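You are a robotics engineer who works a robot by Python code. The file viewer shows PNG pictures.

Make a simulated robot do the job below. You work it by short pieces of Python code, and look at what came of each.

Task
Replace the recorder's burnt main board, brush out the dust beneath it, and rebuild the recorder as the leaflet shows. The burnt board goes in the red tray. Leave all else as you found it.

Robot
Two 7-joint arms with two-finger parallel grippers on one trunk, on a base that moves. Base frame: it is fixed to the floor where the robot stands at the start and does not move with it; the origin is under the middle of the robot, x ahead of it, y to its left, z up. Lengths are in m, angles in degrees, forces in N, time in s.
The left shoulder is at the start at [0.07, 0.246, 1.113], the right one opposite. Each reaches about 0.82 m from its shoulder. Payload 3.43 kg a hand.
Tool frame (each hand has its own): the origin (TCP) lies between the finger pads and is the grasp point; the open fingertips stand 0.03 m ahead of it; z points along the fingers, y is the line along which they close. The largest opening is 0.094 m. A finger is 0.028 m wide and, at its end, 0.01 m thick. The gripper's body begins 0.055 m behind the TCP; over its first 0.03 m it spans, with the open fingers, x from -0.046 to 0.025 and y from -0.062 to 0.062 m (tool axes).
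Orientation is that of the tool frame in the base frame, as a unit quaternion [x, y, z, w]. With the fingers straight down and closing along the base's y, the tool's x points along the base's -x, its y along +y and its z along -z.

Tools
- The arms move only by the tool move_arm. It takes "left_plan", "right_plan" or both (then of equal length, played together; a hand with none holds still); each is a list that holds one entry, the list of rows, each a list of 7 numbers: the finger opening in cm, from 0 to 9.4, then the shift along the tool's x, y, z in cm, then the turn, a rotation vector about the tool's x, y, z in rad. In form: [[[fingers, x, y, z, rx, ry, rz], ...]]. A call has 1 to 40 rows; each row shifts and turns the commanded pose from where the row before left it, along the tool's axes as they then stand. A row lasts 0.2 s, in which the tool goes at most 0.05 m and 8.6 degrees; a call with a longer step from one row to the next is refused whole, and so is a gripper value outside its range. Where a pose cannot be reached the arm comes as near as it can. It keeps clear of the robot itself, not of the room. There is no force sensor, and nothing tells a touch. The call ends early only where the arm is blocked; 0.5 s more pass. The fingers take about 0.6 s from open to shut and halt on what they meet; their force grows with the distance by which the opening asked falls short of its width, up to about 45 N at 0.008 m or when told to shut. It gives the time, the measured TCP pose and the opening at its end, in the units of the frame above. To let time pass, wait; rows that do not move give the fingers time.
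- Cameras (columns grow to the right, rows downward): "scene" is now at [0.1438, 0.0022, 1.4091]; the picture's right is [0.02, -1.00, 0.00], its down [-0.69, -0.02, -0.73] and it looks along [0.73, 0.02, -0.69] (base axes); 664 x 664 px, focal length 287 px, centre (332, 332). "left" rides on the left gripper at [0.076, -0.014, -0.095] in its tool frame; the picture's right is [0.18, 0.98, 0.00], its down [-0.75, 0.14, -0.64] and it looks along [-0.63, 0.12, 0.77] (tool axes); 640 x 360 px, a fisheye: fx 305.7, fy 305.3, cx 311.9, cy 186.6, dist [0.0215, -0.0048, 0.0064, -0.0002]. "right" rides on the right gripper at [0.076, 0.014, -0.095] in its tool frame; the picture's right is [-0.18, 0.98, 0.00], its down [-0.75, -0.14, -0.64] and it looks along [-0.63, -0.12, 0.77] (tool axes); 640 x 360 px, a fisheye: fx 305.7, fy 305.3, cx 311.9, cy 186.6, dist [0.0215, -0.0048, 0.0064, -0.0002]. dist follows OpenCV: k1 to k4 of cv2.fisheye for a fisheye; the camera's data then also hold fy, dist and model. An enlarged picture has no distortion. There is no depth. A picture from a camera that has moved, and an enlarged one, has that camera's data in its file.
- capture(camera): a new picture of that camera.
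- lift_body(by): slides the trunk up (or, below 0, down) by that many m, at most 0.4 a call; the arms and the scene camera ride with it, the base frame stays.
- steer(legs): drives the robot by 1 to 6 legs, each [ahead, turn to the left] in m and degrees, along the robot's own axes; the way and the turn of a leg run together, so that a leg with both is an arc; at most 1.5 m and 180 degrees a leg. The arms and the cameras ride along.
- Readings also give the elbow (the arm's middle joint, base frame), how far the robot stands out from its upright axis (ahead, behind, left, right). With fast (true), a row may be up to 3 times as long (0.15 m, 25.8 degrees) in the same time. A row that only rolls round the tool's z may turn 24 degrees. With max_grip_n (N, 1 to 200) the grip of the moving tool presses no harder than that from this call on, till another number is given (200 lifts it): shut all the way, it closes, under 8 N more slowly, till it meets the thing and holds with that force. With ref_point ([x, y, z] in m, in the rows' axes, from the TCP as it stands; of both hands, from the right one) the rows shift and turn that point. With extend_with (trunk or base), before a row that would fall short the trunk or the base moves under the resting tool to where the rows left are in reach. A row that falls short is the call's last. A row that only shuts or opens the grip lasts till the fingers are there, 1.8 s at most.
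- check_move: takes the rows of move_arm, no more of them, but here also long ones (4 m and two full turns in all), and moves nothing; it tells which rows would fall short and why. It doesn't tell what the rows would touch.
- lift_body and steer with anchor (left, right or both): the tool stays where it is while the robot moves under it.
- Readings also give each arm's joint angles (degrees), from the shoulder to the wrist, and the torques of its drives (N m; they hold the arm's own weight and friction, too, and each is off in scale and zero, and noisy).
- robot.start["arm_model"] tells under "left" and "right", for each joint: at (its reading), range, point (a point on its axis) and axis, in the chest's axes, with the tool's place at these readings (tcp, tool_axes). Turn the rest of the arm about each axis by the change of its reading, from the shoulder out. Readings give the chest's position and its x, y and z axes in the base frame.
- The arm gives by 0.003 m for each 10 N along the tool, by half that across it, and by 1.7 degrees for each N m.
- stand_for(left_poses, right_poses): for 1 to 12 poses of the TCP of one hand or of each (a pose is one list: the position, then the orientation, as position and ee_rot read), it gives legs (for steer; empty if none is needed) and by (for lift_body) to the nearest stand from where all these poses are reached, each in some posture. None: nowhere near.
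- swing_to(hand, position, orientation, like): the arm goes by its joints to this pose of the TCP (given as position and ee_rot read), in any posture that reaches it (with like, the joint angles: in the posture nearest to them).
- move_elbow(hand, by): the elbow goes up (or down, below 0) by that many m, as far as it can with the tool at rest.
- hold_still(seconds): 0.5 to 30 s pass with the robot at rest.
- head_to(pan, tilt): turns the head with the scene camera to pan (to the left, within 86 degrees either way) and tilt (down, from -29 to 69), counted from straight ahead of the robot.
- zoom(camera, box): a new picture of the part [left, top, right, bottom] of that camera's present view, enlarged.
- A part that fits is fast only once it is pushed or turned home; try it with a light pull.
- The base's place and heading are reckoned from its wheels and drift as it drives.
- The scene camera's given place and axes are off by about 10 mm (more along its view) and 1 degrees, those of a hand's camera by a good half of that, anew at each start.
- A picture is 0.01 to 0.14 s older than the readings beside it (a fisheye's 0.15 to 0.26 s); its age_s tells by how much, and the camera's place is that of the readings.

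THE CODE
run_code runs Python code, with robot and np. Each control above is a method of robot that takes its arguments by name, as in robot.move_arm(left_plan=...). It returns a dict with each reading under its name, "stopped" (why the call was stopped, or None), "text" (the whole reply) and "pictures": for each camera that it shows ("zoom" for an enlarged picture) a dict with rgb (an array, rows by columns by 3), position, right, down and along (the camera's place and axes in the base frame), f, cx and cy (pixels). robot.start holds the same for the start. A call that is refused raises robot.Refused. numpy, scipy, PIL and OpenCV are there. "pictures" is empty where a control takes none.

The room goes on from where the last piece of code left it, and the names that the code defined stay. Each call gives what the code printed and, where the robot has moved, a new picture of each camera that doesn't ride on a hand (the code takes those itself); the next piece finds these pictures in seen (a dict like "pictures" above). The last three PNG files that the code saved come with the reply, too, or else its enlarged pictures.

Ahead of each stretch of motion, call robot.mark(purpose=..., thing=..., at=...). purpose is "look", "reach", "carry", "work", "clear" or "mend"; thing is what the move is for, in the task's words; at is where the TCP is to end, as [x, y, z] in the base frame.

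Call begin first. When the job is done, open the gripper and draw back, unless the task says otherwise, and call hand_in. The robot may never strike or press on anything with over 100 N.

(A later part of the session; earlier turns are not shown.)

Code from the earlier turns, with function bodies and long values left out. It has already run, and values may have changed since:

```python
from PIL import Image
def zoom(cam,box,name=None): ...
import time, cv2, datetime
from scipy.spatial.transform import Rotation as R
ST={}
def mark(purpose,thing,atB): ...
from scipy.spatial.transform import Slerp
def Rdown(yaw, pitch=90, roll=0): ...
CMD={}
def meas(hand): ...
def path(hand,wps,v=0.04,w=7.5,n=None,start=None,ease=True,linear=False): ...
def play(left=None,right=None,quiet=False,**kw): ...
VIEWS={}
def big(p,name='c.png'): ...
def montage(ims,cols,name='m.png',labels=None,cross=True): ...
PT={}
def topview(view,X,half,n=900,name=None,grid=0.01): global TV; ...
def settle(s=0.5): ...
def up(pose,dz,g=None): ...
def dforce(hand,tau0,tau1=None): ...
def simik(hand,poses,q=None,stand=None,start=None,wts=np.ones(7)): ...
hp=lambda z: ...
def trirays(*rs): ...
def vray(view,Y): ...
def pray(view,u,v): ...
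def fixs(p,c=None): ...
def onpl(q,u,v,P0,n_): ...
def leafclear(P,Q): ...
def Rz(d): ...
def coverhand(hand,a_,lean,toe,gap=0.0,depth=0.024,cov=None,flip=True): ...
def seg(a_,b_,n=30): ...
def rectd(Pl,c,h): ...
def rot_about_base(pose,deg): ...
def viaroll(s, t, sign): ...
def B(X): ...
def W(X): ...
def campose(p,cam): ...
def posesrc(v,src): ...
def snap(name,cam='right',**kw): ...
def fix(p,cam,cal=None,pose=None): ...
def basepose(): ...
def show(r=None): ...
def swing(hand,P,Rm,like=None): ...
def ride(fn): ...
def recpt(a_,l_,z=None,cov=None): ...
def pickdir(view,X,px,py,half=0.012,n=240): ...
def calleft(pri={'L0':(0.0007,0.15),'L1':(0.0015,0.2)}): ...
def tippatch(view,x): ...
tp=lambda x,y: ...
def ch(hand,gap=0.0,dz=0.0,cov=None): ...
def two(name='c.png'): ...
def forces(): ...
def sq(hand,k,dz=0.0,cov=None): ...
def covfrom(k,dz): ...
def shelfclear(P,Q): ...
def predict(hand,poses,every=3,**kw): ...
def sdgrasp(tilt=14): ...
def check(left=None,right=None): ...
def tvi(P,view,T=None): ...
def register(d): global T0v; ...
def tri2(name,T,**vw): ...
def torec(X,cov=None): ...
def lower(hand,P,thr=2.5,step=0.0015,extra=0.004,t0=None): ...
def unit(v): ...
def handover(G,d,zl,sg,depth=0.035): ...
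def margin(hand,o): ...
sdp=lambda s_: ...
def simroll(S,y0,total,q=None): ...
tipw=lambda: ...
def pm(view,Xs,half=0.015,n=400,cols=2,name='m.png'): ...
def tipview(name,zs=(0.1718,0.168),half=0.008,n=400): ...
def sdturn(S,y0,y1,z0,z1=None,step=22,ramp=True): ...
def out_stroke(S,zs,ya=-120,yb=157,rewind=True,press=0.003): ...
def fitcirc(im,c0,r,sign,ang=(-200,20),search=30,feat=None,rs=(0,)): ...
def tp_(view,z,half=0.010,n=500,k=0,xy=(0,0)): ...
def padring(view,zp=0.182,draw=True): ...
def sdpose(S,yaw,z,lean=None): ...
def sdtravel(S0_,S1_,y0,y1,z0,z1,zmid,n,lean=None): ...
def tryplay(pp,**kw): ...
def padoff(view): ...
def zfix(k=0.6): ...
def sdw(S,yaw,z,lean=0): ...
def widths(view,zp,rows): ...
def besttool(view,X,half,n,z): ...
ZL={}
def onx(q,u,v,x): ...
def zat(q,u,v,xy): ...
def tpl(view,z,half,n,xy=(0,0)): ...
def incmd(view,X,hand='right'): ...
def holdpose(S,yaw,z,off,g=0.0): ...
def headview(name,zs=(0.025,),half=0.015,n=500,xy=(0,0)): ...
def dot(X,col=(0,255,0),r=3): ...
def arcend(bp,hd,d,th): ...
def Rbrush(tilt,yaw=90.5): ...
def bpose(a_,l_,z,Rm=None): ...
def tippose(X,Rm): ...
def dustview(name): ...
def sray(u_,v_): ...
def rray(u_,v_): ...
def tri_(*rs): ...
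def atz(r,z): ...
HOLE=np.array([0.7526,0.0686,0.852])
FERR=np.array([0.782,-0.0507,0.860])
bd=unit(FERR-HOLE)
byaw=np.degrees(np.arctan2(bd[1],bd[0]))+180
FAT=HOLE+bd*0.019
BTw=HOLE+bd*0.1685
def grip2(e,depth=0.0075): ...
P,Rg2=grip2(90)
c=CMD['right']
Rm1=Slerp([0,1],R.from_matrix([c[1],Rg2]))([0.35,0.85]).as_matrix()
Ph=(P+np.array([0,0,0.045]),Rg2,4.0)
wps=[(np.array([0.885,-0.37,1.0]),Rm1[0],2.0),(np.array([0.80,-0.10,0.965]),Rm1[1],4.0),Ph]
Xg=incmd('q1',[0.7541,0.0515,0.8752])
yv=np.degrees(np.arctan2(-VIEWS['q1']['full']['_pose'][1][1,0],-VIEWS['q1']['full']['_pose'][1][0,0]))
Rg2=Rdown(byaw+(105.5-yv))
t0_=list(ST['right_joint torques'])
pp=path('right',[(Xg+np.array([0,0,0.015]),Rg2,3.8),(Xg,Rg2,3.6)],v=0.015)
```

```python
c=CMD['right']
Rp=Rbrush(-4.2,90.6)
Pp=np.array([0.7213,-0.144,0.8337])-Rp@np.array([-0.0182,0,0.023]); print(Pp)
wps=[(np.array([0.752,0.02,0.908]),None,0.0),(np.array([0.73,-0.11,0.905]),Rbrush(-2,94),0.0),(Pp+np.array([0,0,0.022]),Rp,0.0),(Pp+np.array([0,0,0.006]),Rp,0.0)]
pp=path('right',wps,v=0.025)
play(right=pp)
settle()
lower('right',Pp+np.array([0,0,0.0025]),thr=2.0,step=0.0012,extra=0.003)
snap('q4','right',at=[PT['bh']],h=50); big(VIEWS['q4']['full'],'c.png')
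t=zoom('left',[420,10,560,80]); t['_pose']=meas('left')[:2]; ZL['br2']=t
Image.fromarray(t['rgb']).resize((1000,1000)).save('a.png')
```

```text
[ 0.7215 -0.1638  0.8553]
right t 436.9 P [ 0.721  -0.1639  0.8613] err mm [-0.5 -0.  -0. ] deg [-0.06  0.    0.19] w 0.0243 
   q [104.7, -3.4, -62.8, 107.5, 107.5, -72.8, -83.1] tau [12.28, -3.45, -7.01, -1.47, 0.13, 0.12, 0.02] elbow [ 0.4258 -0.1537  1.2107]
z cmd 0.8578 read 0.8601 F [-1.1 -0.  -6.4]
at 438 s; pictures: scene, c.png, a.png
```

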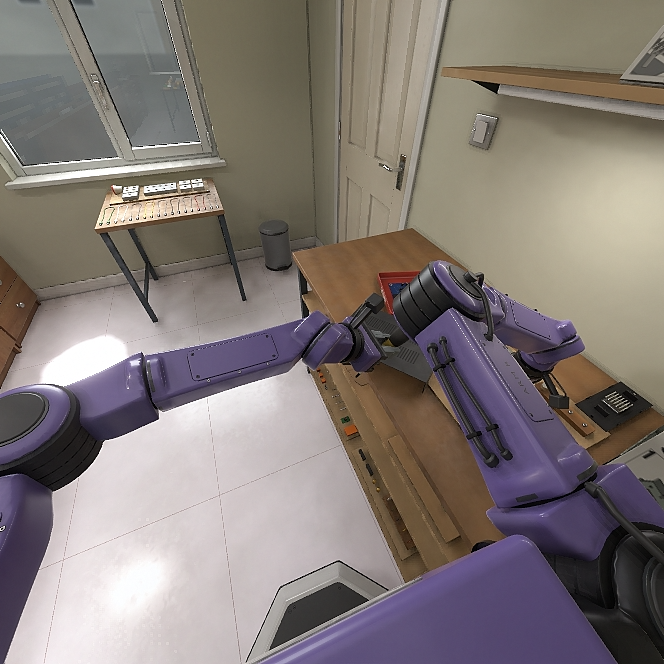

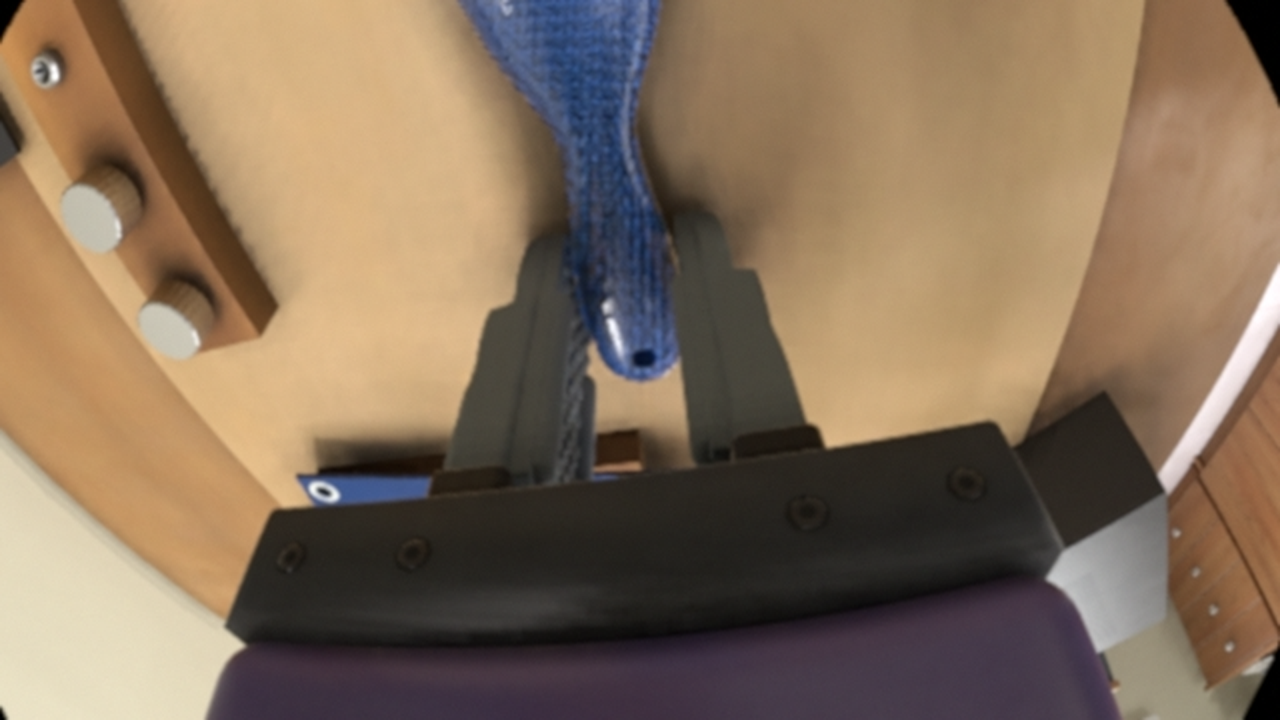

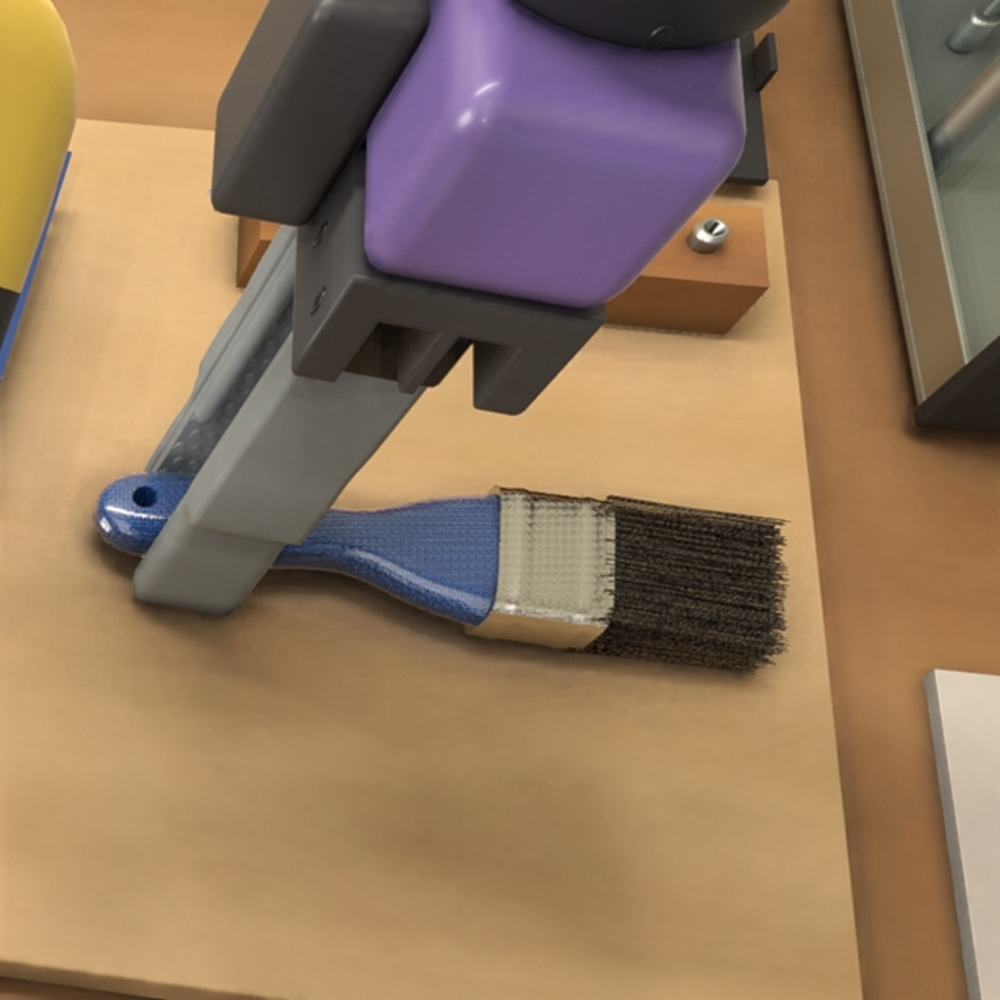

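```python
c=CMD['right']
EL=58.0; Rg=Rbrush(90-EL,90.6)
Cc=np.array([0.7224,-0.2445,0.8300])
PBG=Cc-Rg@np.array([-0.014,0,0.030]); print(PBG)
pre_=[(c[0]+np.array([0,0,0.002]),c[1],3.8),(c[0]+np.array([0,0,0.003]),c[1],4.4)]
Rm1=Slerp([0,1],R.from_matrix([c[1],Rg]))([0.2,0.8]).as_matrix()
wps=[(np.array([0.7215,-0.176,0.882]),Rm1[0],5.6),(np.array([0.7222,-0.22,0.886]),Rm1[1],5.6),(PBG+np.array([0,0.002,0.012]),Rg,5.6)]
pp=pre_+path('right',wps,v=0.025,start=pre_[-1])
o=predict('right',pp,3)
play(right=pp)
settle()
snap('q5','right',at=[np.array([0.7224,-0.25,0.84]),PT['h2']],h=55); big(VIEWS['q5']['full'],'c.png')
T=topview('q5',np.array([0.7224,-0.25,0.8405]),0.05,n=800,name='a.png',grid=0.01)
```

```text
[ 0.7224 -0.2405  0.8629]
0 [104.  -3. -63. 107. 107. -73. -83.] elbow [ 0.427 -0.154  1.209] wrist [ 0.722 -0.178  1.049] leaf 0.191 shelf 0.335 err 0.0
3 [103.  -6. -67. 106.  97. -77. -73.] elbow [ 0.413 -0.152  1.205] wrist [ 0.721 -0.161  1.072] leaf 0.206 shelf 0.315 err 0.0
6 [ 94.  -8. -70. 101.  83. -84. -60.] elbow [ 0.405 -0.147  1.162] wrist [ 0.721 -0.139  1.049] leaf 0.226 shelf 0.335 err 0.0
7 [ 92.  -8. -70. 100.  82. -84. -58.] elbow [ 0.406 -0.147  1.151] wrist [ 0.721 -0.138  1.036] leaf 0.227 shelf 0.347 err 0.0
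right t 440.1 P [ 0.7227 -0.2381  0.8742] err mm [ 0.3  0.4 -0.7] deg [-0.05 -0.18  0.16] w 0.0561 
   q [92.0, -7.8, -69.8, 100.0, 81.9, -83.8, -58.7] tau [12.6, -1.0, -8.12, -0.14, -0.42, -0.11, -0.06] elbow [ 0.4042 -0.1441  1.1533]
at 441 s; pictures: scene, c.png, a.png
```

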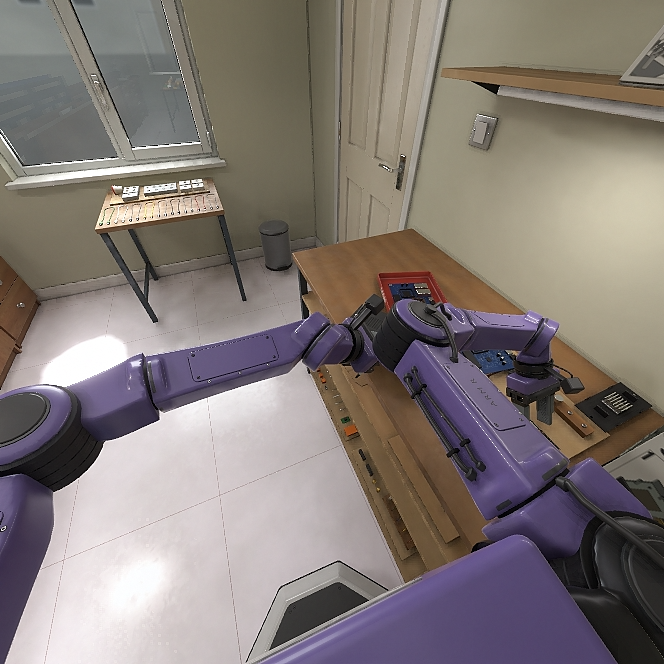

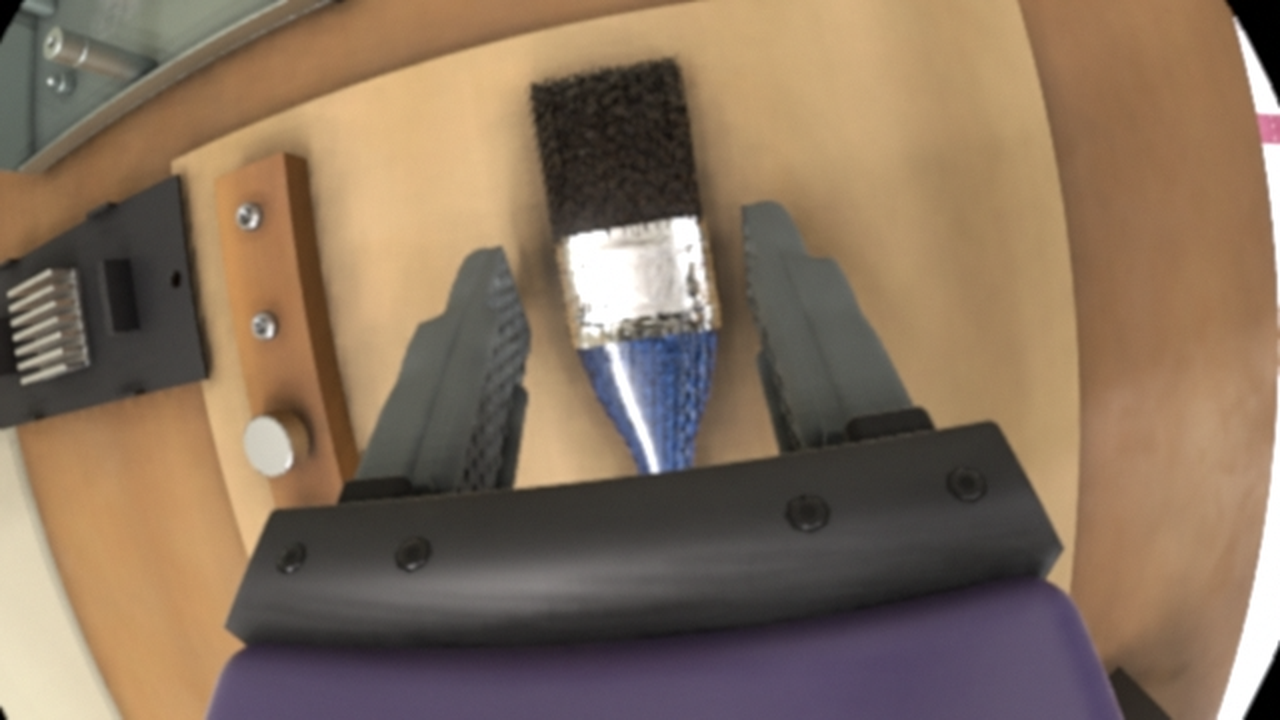

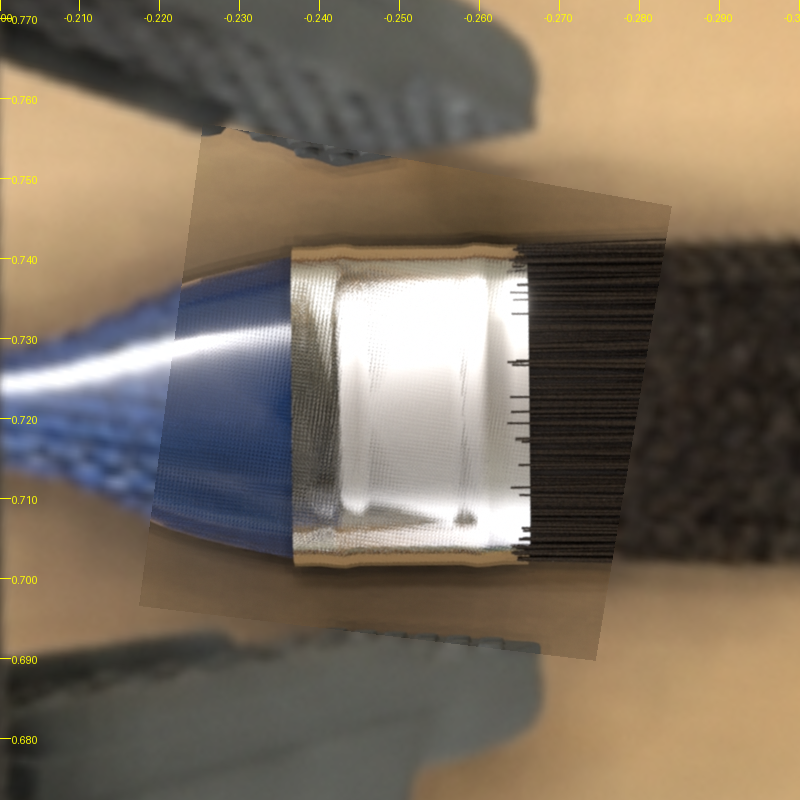

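```python
Cg=incmd('q5',[0.7217,-0.2445,0.8302]); PBG=Cg-Rg@np.array([-0.014,0,0.030]); print(PBG)
t0_=list(ST['right_joint torques'])
play(right=path('right',[(PBG,Rg,5.4)],n=2)+[(PBG,Rg,0.0)],max_grip_n=22)
settle(); print(dforce('right',t0_))
BRP=dict(P=PBG.copy(),R=Rg.copy(),meas=meas('right')[:2])
BT=Rg.T@(incmd('q5',[0.7220,-0.3125,0.8345])-PBG); print(BT)
snap('q6','right',at=[np.array([0.722,-0.28,0.84])],h=70)
mark('carry','brush',recpt(0.022,-0.018,0.90))
Rh=Rbrush(8,91.5)
wps=[(PBG+np.array([0,0,0.015]),Rbrush(30,90.6),0.0),tippose([0.745,-0.295,0.858],Rh)]
pp=path('right',wps,v=0.02,w=5)
play(right=pp); settle(1.0)
snap('q7','right',at=[CMD['right'][0]+CMD['right'][1]@(BT*0.65)],h=70)
Image.fromarray(np.vstack([cv2.resize(VIEWS[v]['full']['rgb'],None,fx=2,fy=2,interpolation=cv2.INTER_CUBIC) for v in ('q6','q7')])).save('c.png')
montage([tp_(v,0.04,0.04,600,0,(0.025,0)) for v in ('q6','q7')],2)
```

```text
[ 0.7218 -0.2409  0.8629]
right t 442.6 P [ 0.7204 -0.2413  0.8616] err mm [-1.3 -0.4 -1.3] deg [-0.02 -0.16  0.07] w 0.0396 
   q [91.1, -7.5, -68.5, 99.8, 82.1, -82.3, -59.0] tau [12.42, -0.76, -8.09, 0.45, -0.43, -0.13, -0.06] elbow [ 0.4066 -0.1439  1.1457]
[ 0.5283 -0.6173 -0.7369]
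[0.046  0.0003 0.0622]
right t 445.1 P [ 0.7426 -0.2399  0.913 ] err mm [-1.3  0.9 -0.2] deg [-0.02 -0.11  0.23] w 0.0396 
   q [106.1, -2.1, -71.5, 110.8, 94.1, -77.8, -82.1] tau [11.13, -3.15, -7.83, -1.33, -0.14, 0.08, 0.0] elbow [ 0.4349 -0.1542  1.2205]
at 446 s; pictures: scene, c.png, m.png
```

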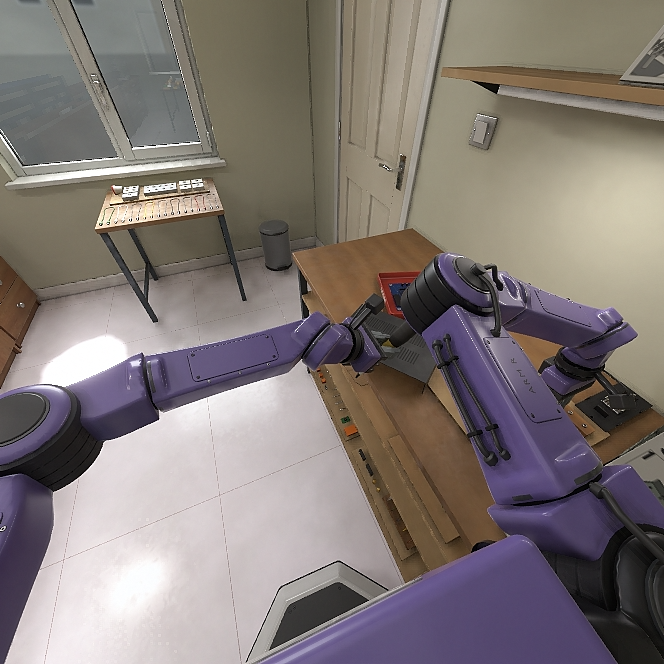

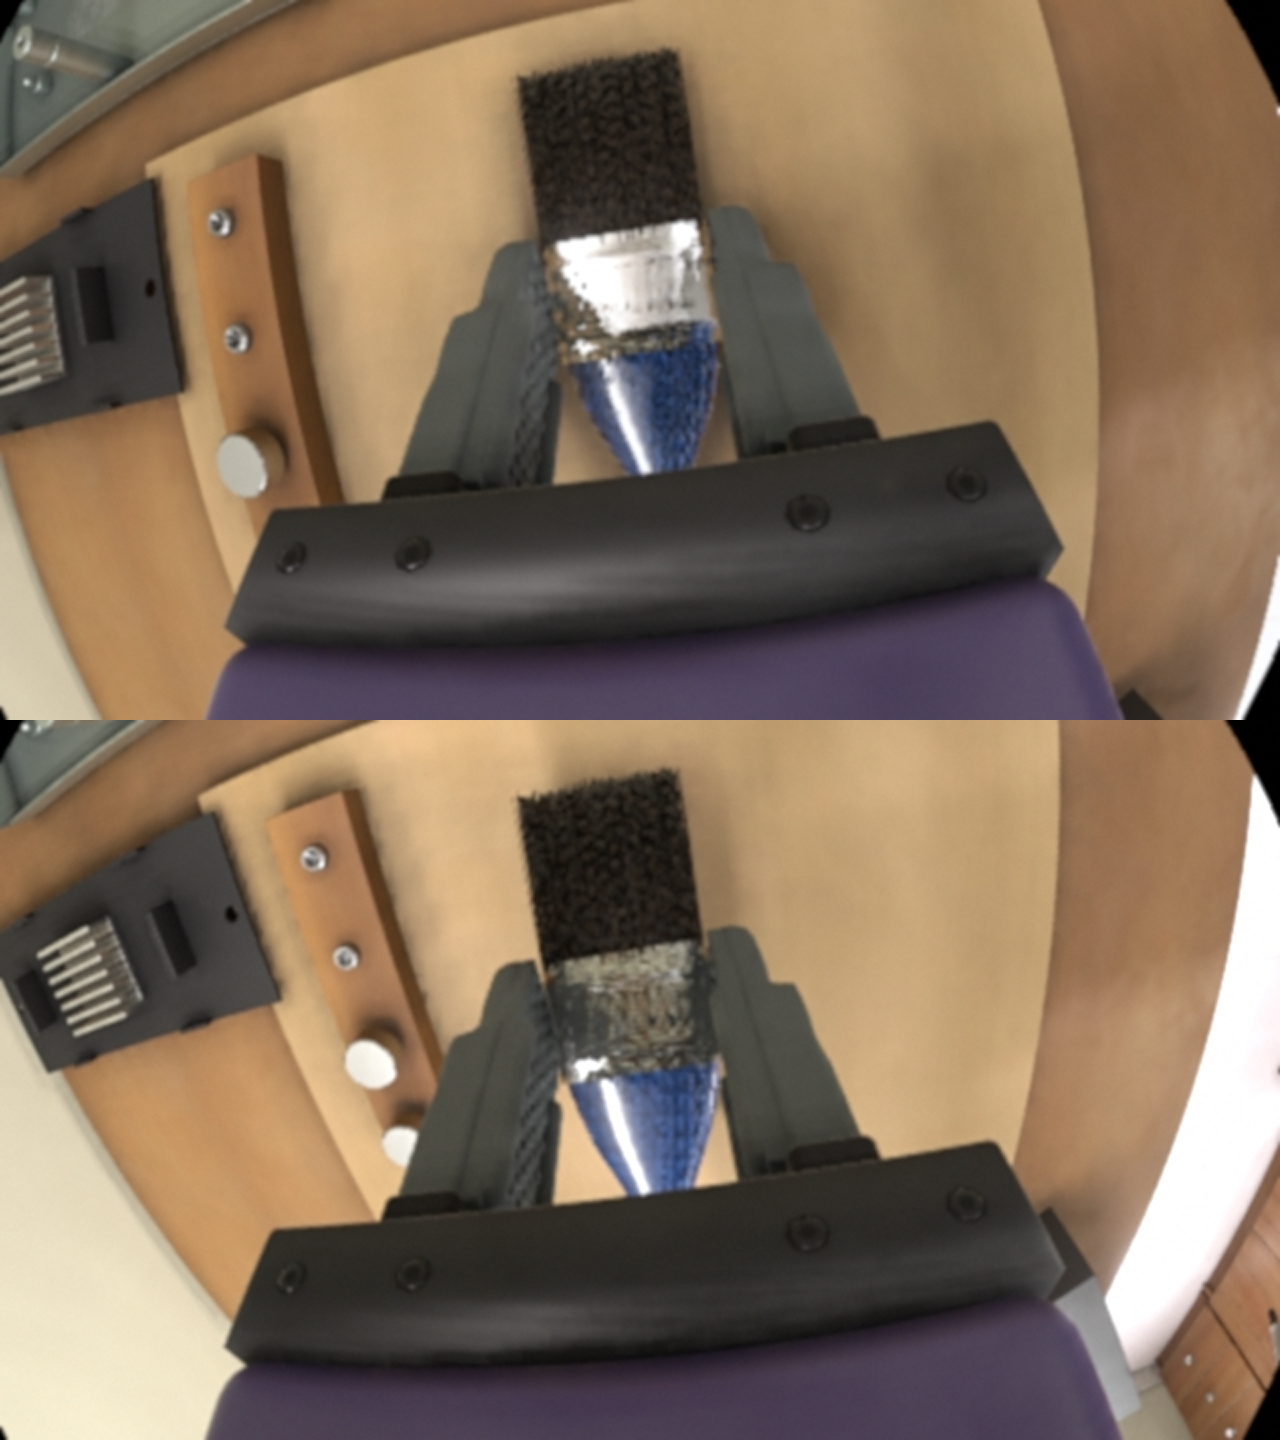

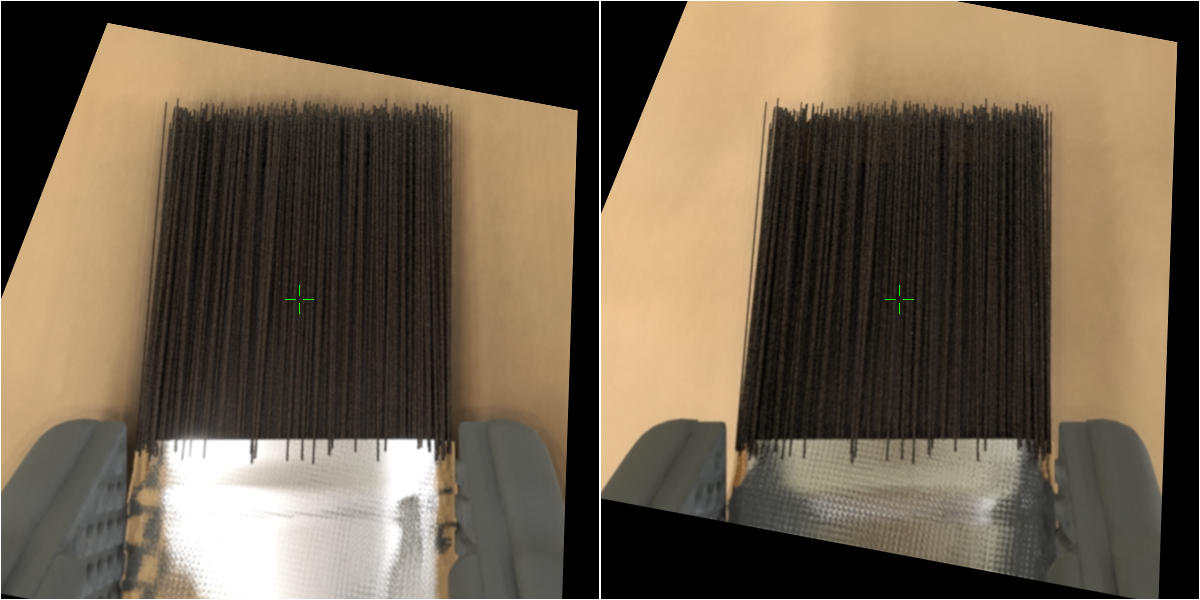

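```python
SLANT=25.0
Rs=Rbrush(-(EL-SLANT),yaw=93.2)
c=CMD['right']
Rm1=Slerp([0,1],R.from_matrix([c[1],Rs]))([0.3,0.75,1.0]).as_matrix()
wps=[tippose([0.80,-0.315,0.898],Rm1[0]),tippose([0.885,-0.42,0.902],Rm1[1]),tippose([0.926,-0.503,0.885],Rm1[2]),bpose(0.021,-0.019,0.842)]
carry=path('right',wps,v=0.03,w=6)
sw=[bpose(0.022,-0.02,0.827),bpose(0.022,0.088,0.827),bpose(-0.022,0.088,0.827),bpose(-0.022,-0.02,0.827)]
o=predict('right',carry+sw,2)
for P,Rm,g in sw: print(np.round(P,3),np.round(P+Rm@np.array([0.088,0.014,-0.083]),3),np.round(torec(P+Rm@np.array([0.014,0,0.03])),3),np.round(torec(P+Rm@np.array([-0.014,0,0.03])),3))
```

```text
0 [108.   0. -73. 110.  95. -79. -85.] elbow [ 0.447 -0.16   1.232] wrist [ 0.754 -0.226  1.114] leaf 0.156 shelf 0.263 err 0.0
2 [115.  10. -78. 108.  97. -83. -92.] elbow [ 0.495 -0.183  1.264] wrist [ 0.795 -0.281  1.152] leaf 0.145 shelf 0.212 err 0.0
4 [ 120.   21.  -82.  103.  100.  -86. -100.] elbow [ 0.547 -0.215  1.279] wrist [ 0.833 -0.345  1.158] leaf 0.139 shelf 0.192 err 0.0
6 [ 127.   34.  -88.   97.  102.  -91. -105.] elbow [ 0.6   -0.263  1.285] wrist [ 0.867 -0.421  1.157] leaf 0.145 shelf 0.176 err 0.0
8 [ 135.   46.  -95.   88.  104.  -98. -107.] elbow [ 0.642 -0.32   1.279] wrist [ 0.897 -0.497  1.15 ] leaf 0.155 shelf 0.173 err 0.0
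10 [ 145.   60. -105.   74.  108. -107. -106.] elbow [ 0.675 -0.384  1.255] wrist [ 0.924 -0.574  1.133] leaf 0.149 shelf 0.181 err 0.0
12 [ 151.   70. -110.   65.  112. -110. -105.] elbow [ 0.69 -0.42  1.22] wrist [ 0.936 -0.612  1.097] leaf 0.124 shelf 0.205 err 0.0
14 [ 150.   74. -108.   62.  112. -107. -107.] elbow [ 0.695 -0.429  1.2  ] wrist [ 0.938 -0.616  1.064] leaf 0.106 shelf 0.223 err 0.0
16 [ 144.   55.  -89.   87.  101.  -89. -118.] elbow [ 0.665 -0.362  1.266] wrist [ 0.888 -0.511  1.064] leaf 0.119 shelf 0.196 err 0.0001
17 [ 151.   68. -107.   77.  107. -103. -117.] elbow [ 0.687 -0.413  1.23 ] wrist [ 0.894 -0.619  1.064] leaf 0.113 shelf 0.206 err 0.0
[ 0.932 -0.513  0.904] [ 0.925 -0.632  0.926] [ 0.022 -0.011  0.871] [0.022 0.013 0.887]
[ 0.926 -0.405  0.904] [ 0.918 -0.525  0.926] [0.022 0.097 0.871] [0.022 0.121 0.887]
[ 0.882 -0.408  0.904] [ 0.874 -0.527  0.926] [-0.022  0.097  0.871] [-0.022  0.121  0.887]
[ 0.888 -0.515  0.904] [ 0.881 -0.635  0.926] [-0.022 -0.011  0.871] [-0.022  0.013  0.887]
at 446 s; pictures: none, as the robot has not moved
```

```python
play(right=carry)
settle()
if ST['right_width']>0.03:
    mark('work','dust',bpose(0.021,0.09,0.827)[0])
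    TAUB=list(ST['right_joint torques'])
    dustview('dust2'); 
    lower('right',bpose(0.021,-0.019,0.8305)[0],thr=1.8,step=0.0015,extra=0.009)
    settle(); print(dforce('right',TAUB)); print('tip z',(CMD['right'][0]+CMD['right'][1]@BT)[2])
    dustview('dust3')
    snap('q8','right',at=[CMD['right'][0]+CMD['right'][1]@(BT*0.65)],h=70); big(VIEWS['q8']['full'],'c.png')
```

```text
right t 449.4 P [ 0.9308 -0.5104  0.9183] err mm [-0.4  1.4 -0.9] deg [ 0.02 -0.06 -0.04] w 0.0396 
   q [152.5, 72.0, -110.3, 63.4, 111.0, -107.9, -106.5] tau [-2.89, -17.96, -4.86, -4.32, 0.37, -0.05, -0.03] elbow [ 0.6931 -0.4243  1.2103]
z cmd 0.9077 read 0.9079 F [ 0.4 -0.2 -0.7]
z cmd 0.9062 read 0.9052 F [ 0.7 -0.4 -1.8]
[ 0.2797 -0.0632 -0.2677]
tip z 0.8290000000000001
at 452 s; pictures: scene, a.png, c.png
```

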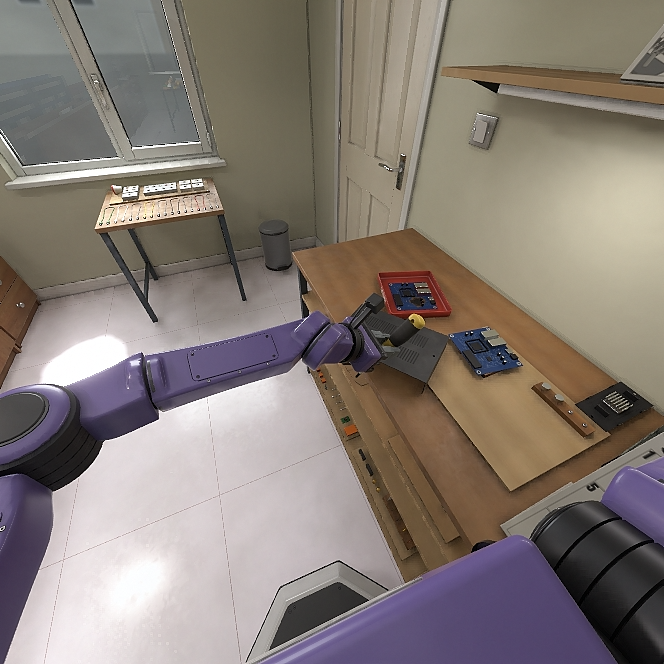

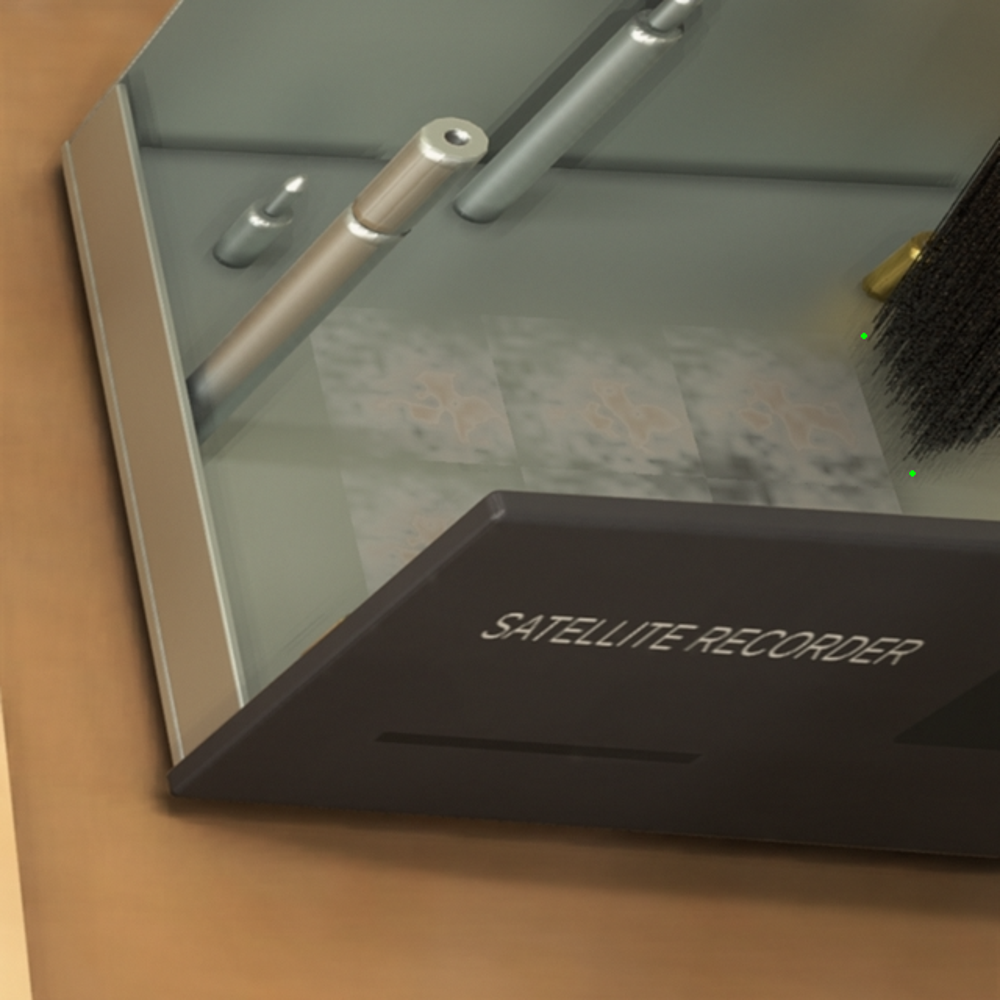

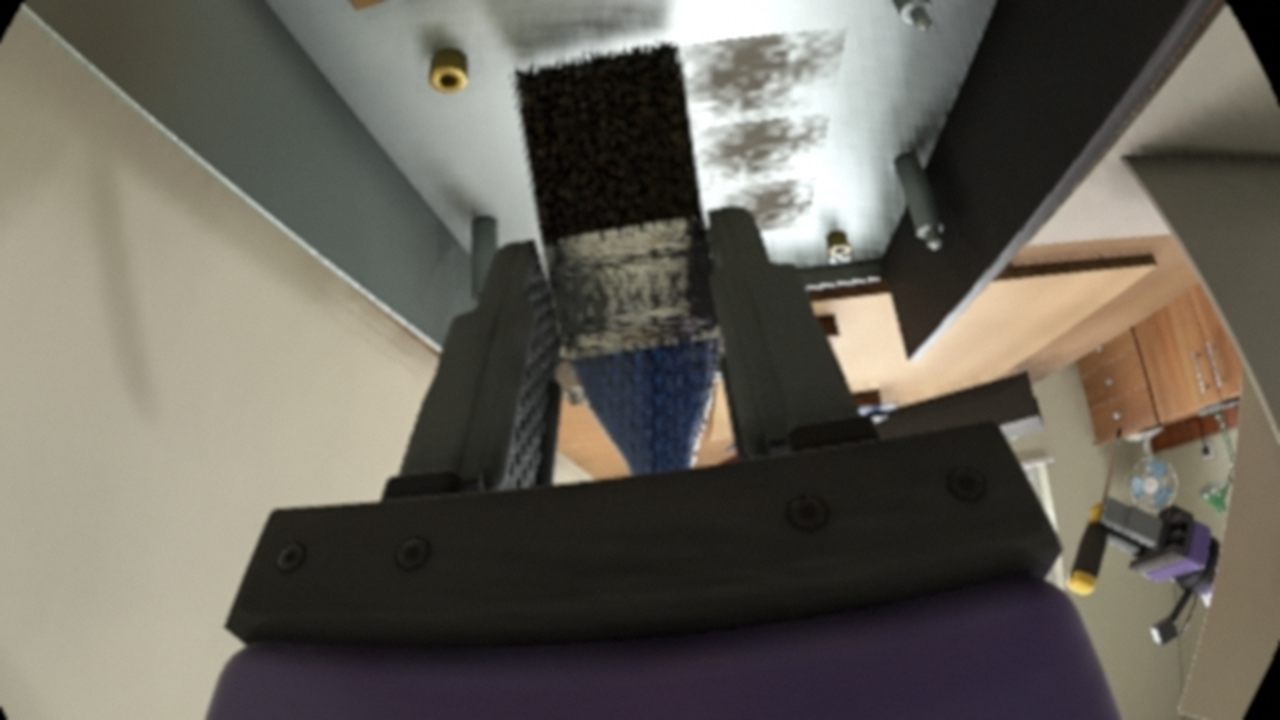

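```python
for z in (0.8265,0.825,0.8235,0.822,0.8205):
    play(right=[bpose(0.021,-0.019,z)],quiet=True)
    F_=dforce('right',TAUB); print(z,np.round(F_,1),np.round(meas('right')[0]-CMD['right'][0],4))
    if F_[2]<-2.5: break
settle(); print(dforce('right',TAUB)); ZSW=z
dustview('dust3')
snap('q8','right',at=[CMD['right'][0]+CMD['right'][1]@(BT*0.65)],h=70); montage([tp_(v,0.04,0.04,600,0,(0.025,0)) for v in ('q7','q8')],2)
```

```text
0.8265 [ 0.3  0.  -1.2] [ 0.0001  0.0001 -0.0007]
0.825 [ 0.7  0.  -3.4] [-0.0007 -0.001   0.0019]
[ 0.7182  0.0921 -2.2477]
at 454 s; pictures: scene, a.png, m.png
```

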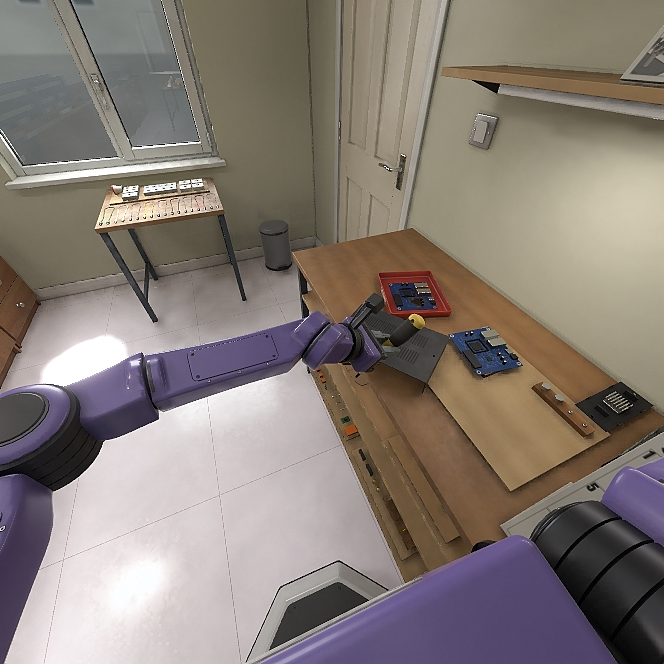

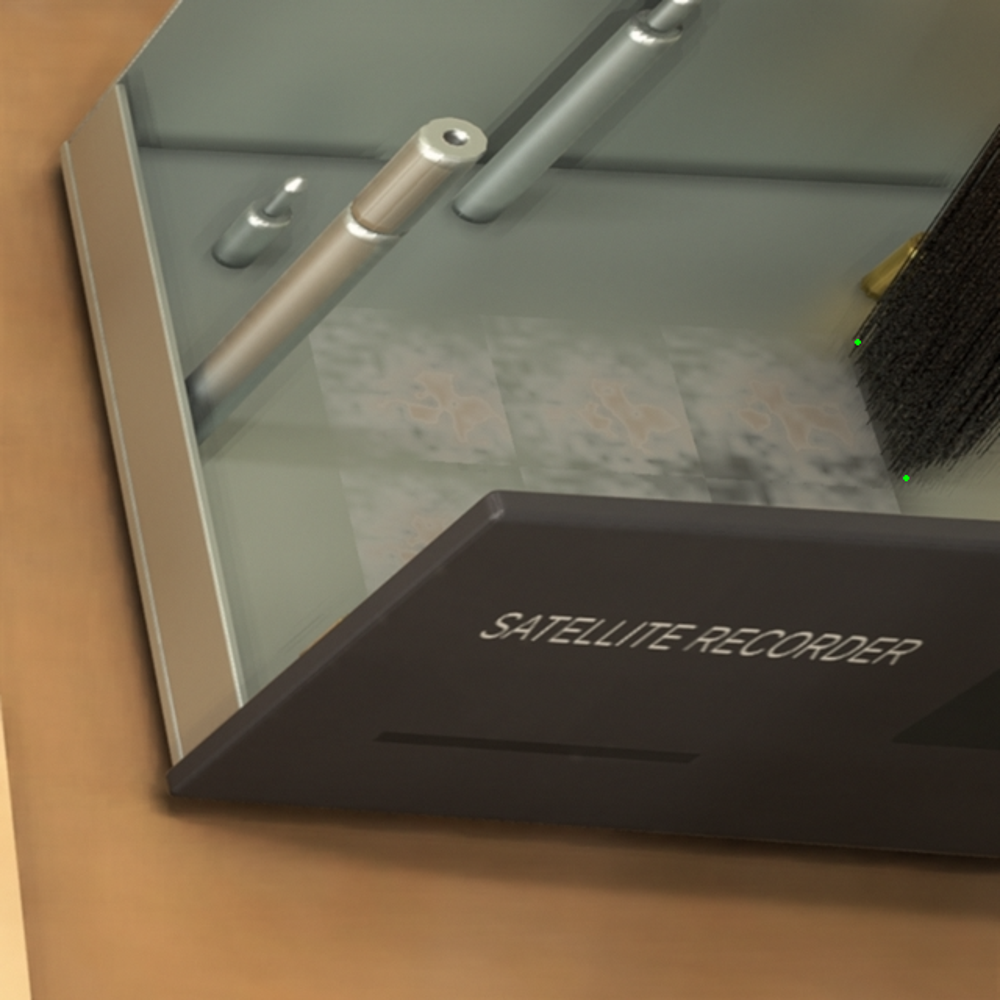

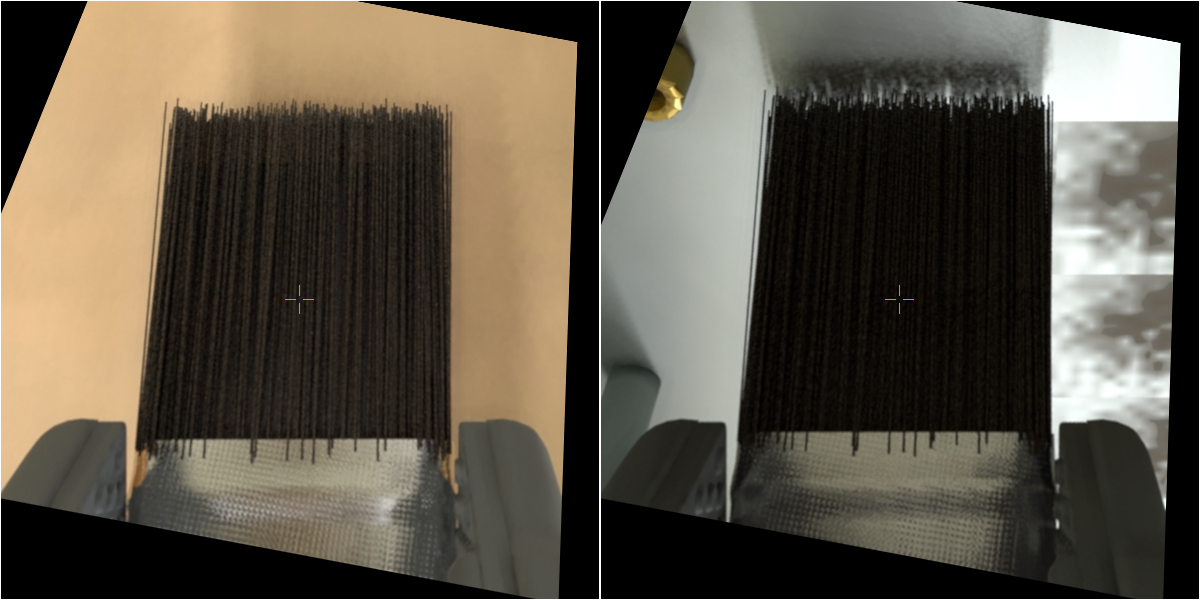

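```python
pp=path('right',[bpose(0.021,0.091,0.8252)],v=0.012)
play(right=pp); settle(); print(dforce('right',TAUB))
dustview('dust4')
snap('q9','right',at=[CMD['right'][0]+CMD['right'][1]@(BT*0.65)],h=70); montage([tp_(v,0.04,0.04,600,0,(0.025,0)) for v in ('q8','q9')],2); big(VIEWS['q9']['full'],'c.png')
```

```text
right t 456.3 P [ 0.9236 -0.4029  0.9016] err mm [-0.9 -1.  -0.8] deg [ 0.02 -0.06 -0.04] w 0.0396 
   q [142.3, 61.0, -87.7, 74.3, 100.3, -90.9, -109.9] tau [0.84, -15.19, -3.49, -4.12, 0.36, -0.04, 0.01] elbow [ 0.678  -0.3739  1.2406]
[ 0.7273  4.2781 -8.5543]
at 457 s; pictures: scene, a.png, m.png, c.png
```

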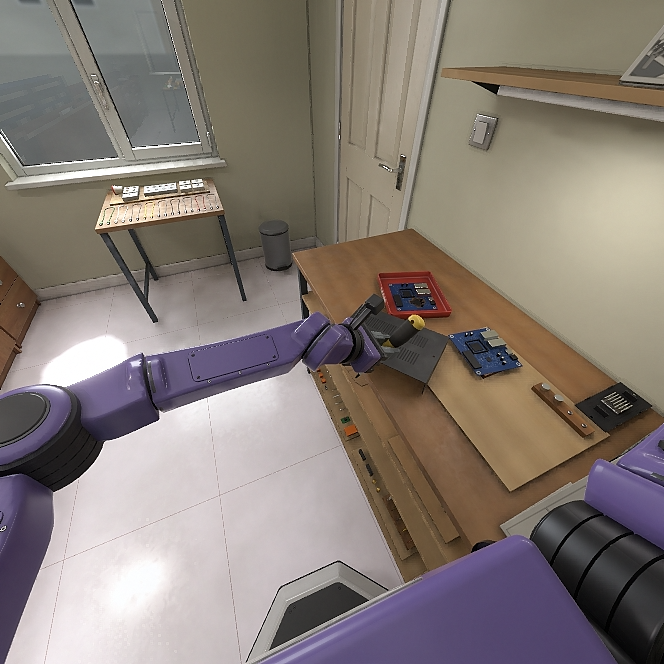

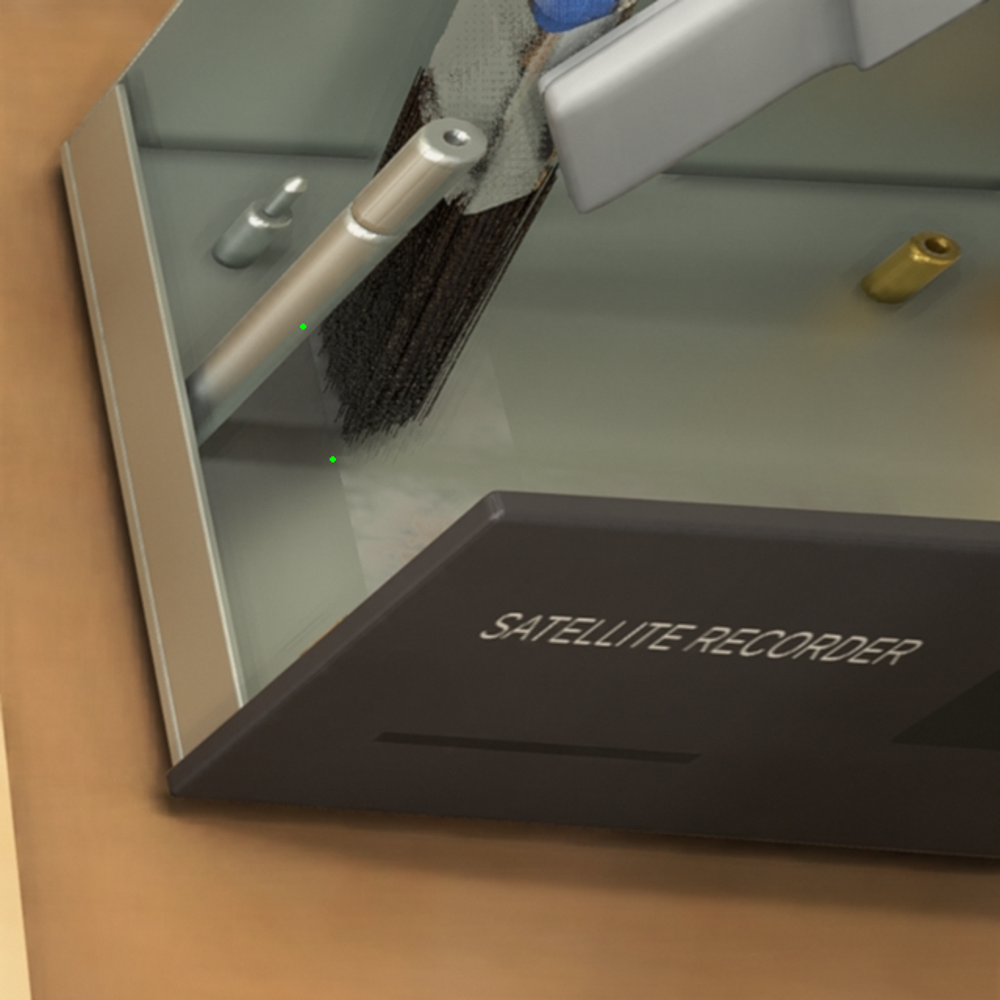

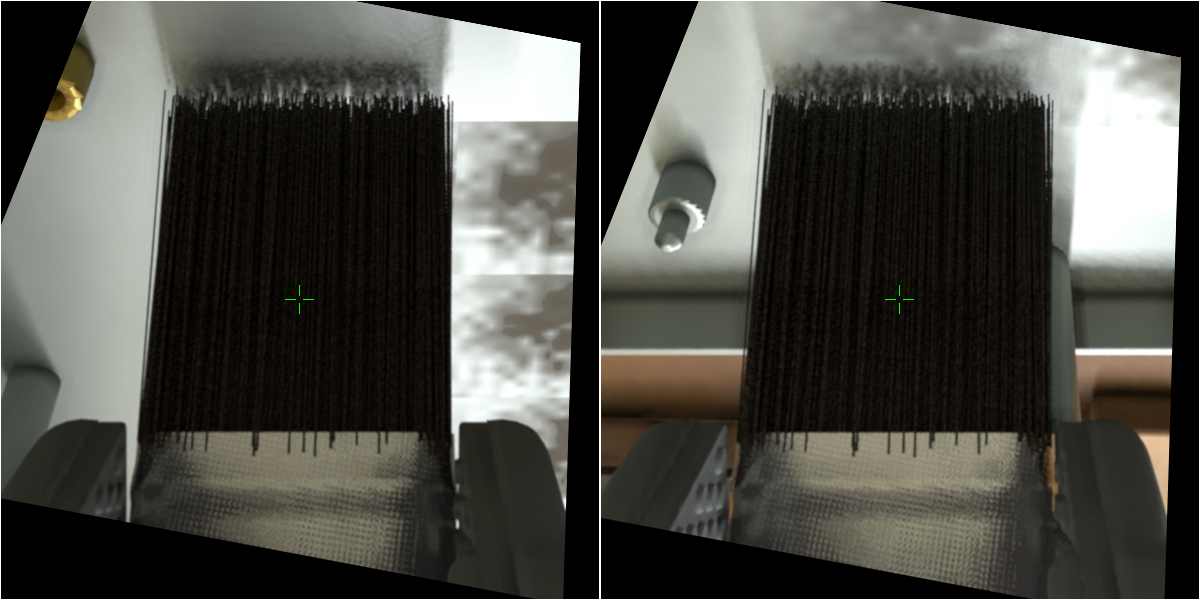

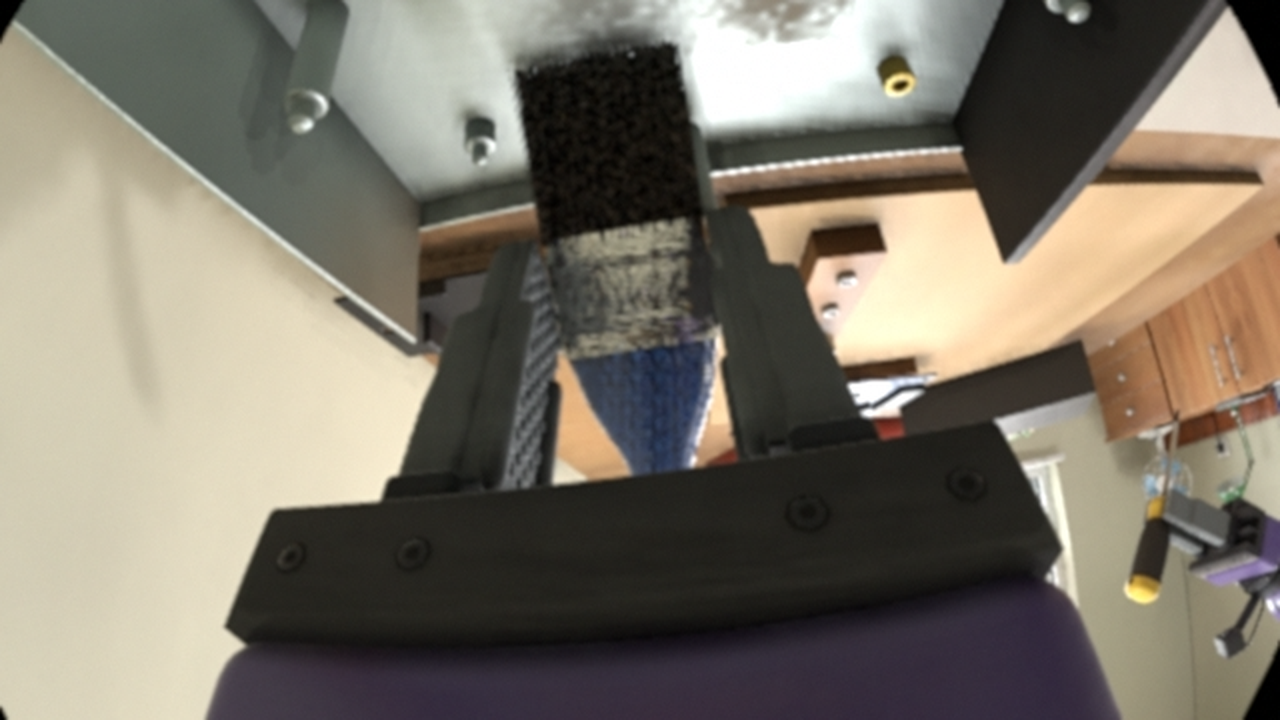

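```python
def sweep(a_,l0,l1,z=0.8247,start=None):
    st=CMD['right'] if start is None else start
    cur=torec(st[0]+st[1]@BT)
    mid=bpose((cur[0]+a_)/2,(cur[1]+l0)/2,0.835)
    back=path('right',[bpose(cur[0],cur[1]-0.004,0.832),mid,bpose(a_,l0-0.002,0.831)],v=0.025,start=st)
    fwd=path('right',[bpose(a_,l0+0.002,z),bpose(a_,(l0+l1)/2,z),bpose(a_,l1,z)],v=0.012,start=back[-1])
    return back+fwd
s1_=sweep(0.021,0.045,0.096)
s2_=sweep(-0.022,-0.020,0.096,start=s1_[-1])
play(right=s1_+s2_); settle()
dustview('dust5')
snap('q10','right',at=[CMD['right'][0]+CMD['right'][1]@(BT*0.65)],h=70); big(VIEWS['q10']['full'],'c.png')
```

```text
right t 463.1 P [ 0.8805 -0.4016  0.9007] err mm [-0.8 -2.1 -1.2] deg [ 0.06 -0.07  0.12] w 0.0396 
   q [142.5, 54.4, -87.9, 87.8, 101.1, -88.4, -117.8] tau [1.87, -15.16, -3.05, -4.87, 0.64, -0.12, -0.02] elbow [ 0.6625 -0.3566  1.263 ]
at 464 s; pictures: scene, a.png, c.png
```

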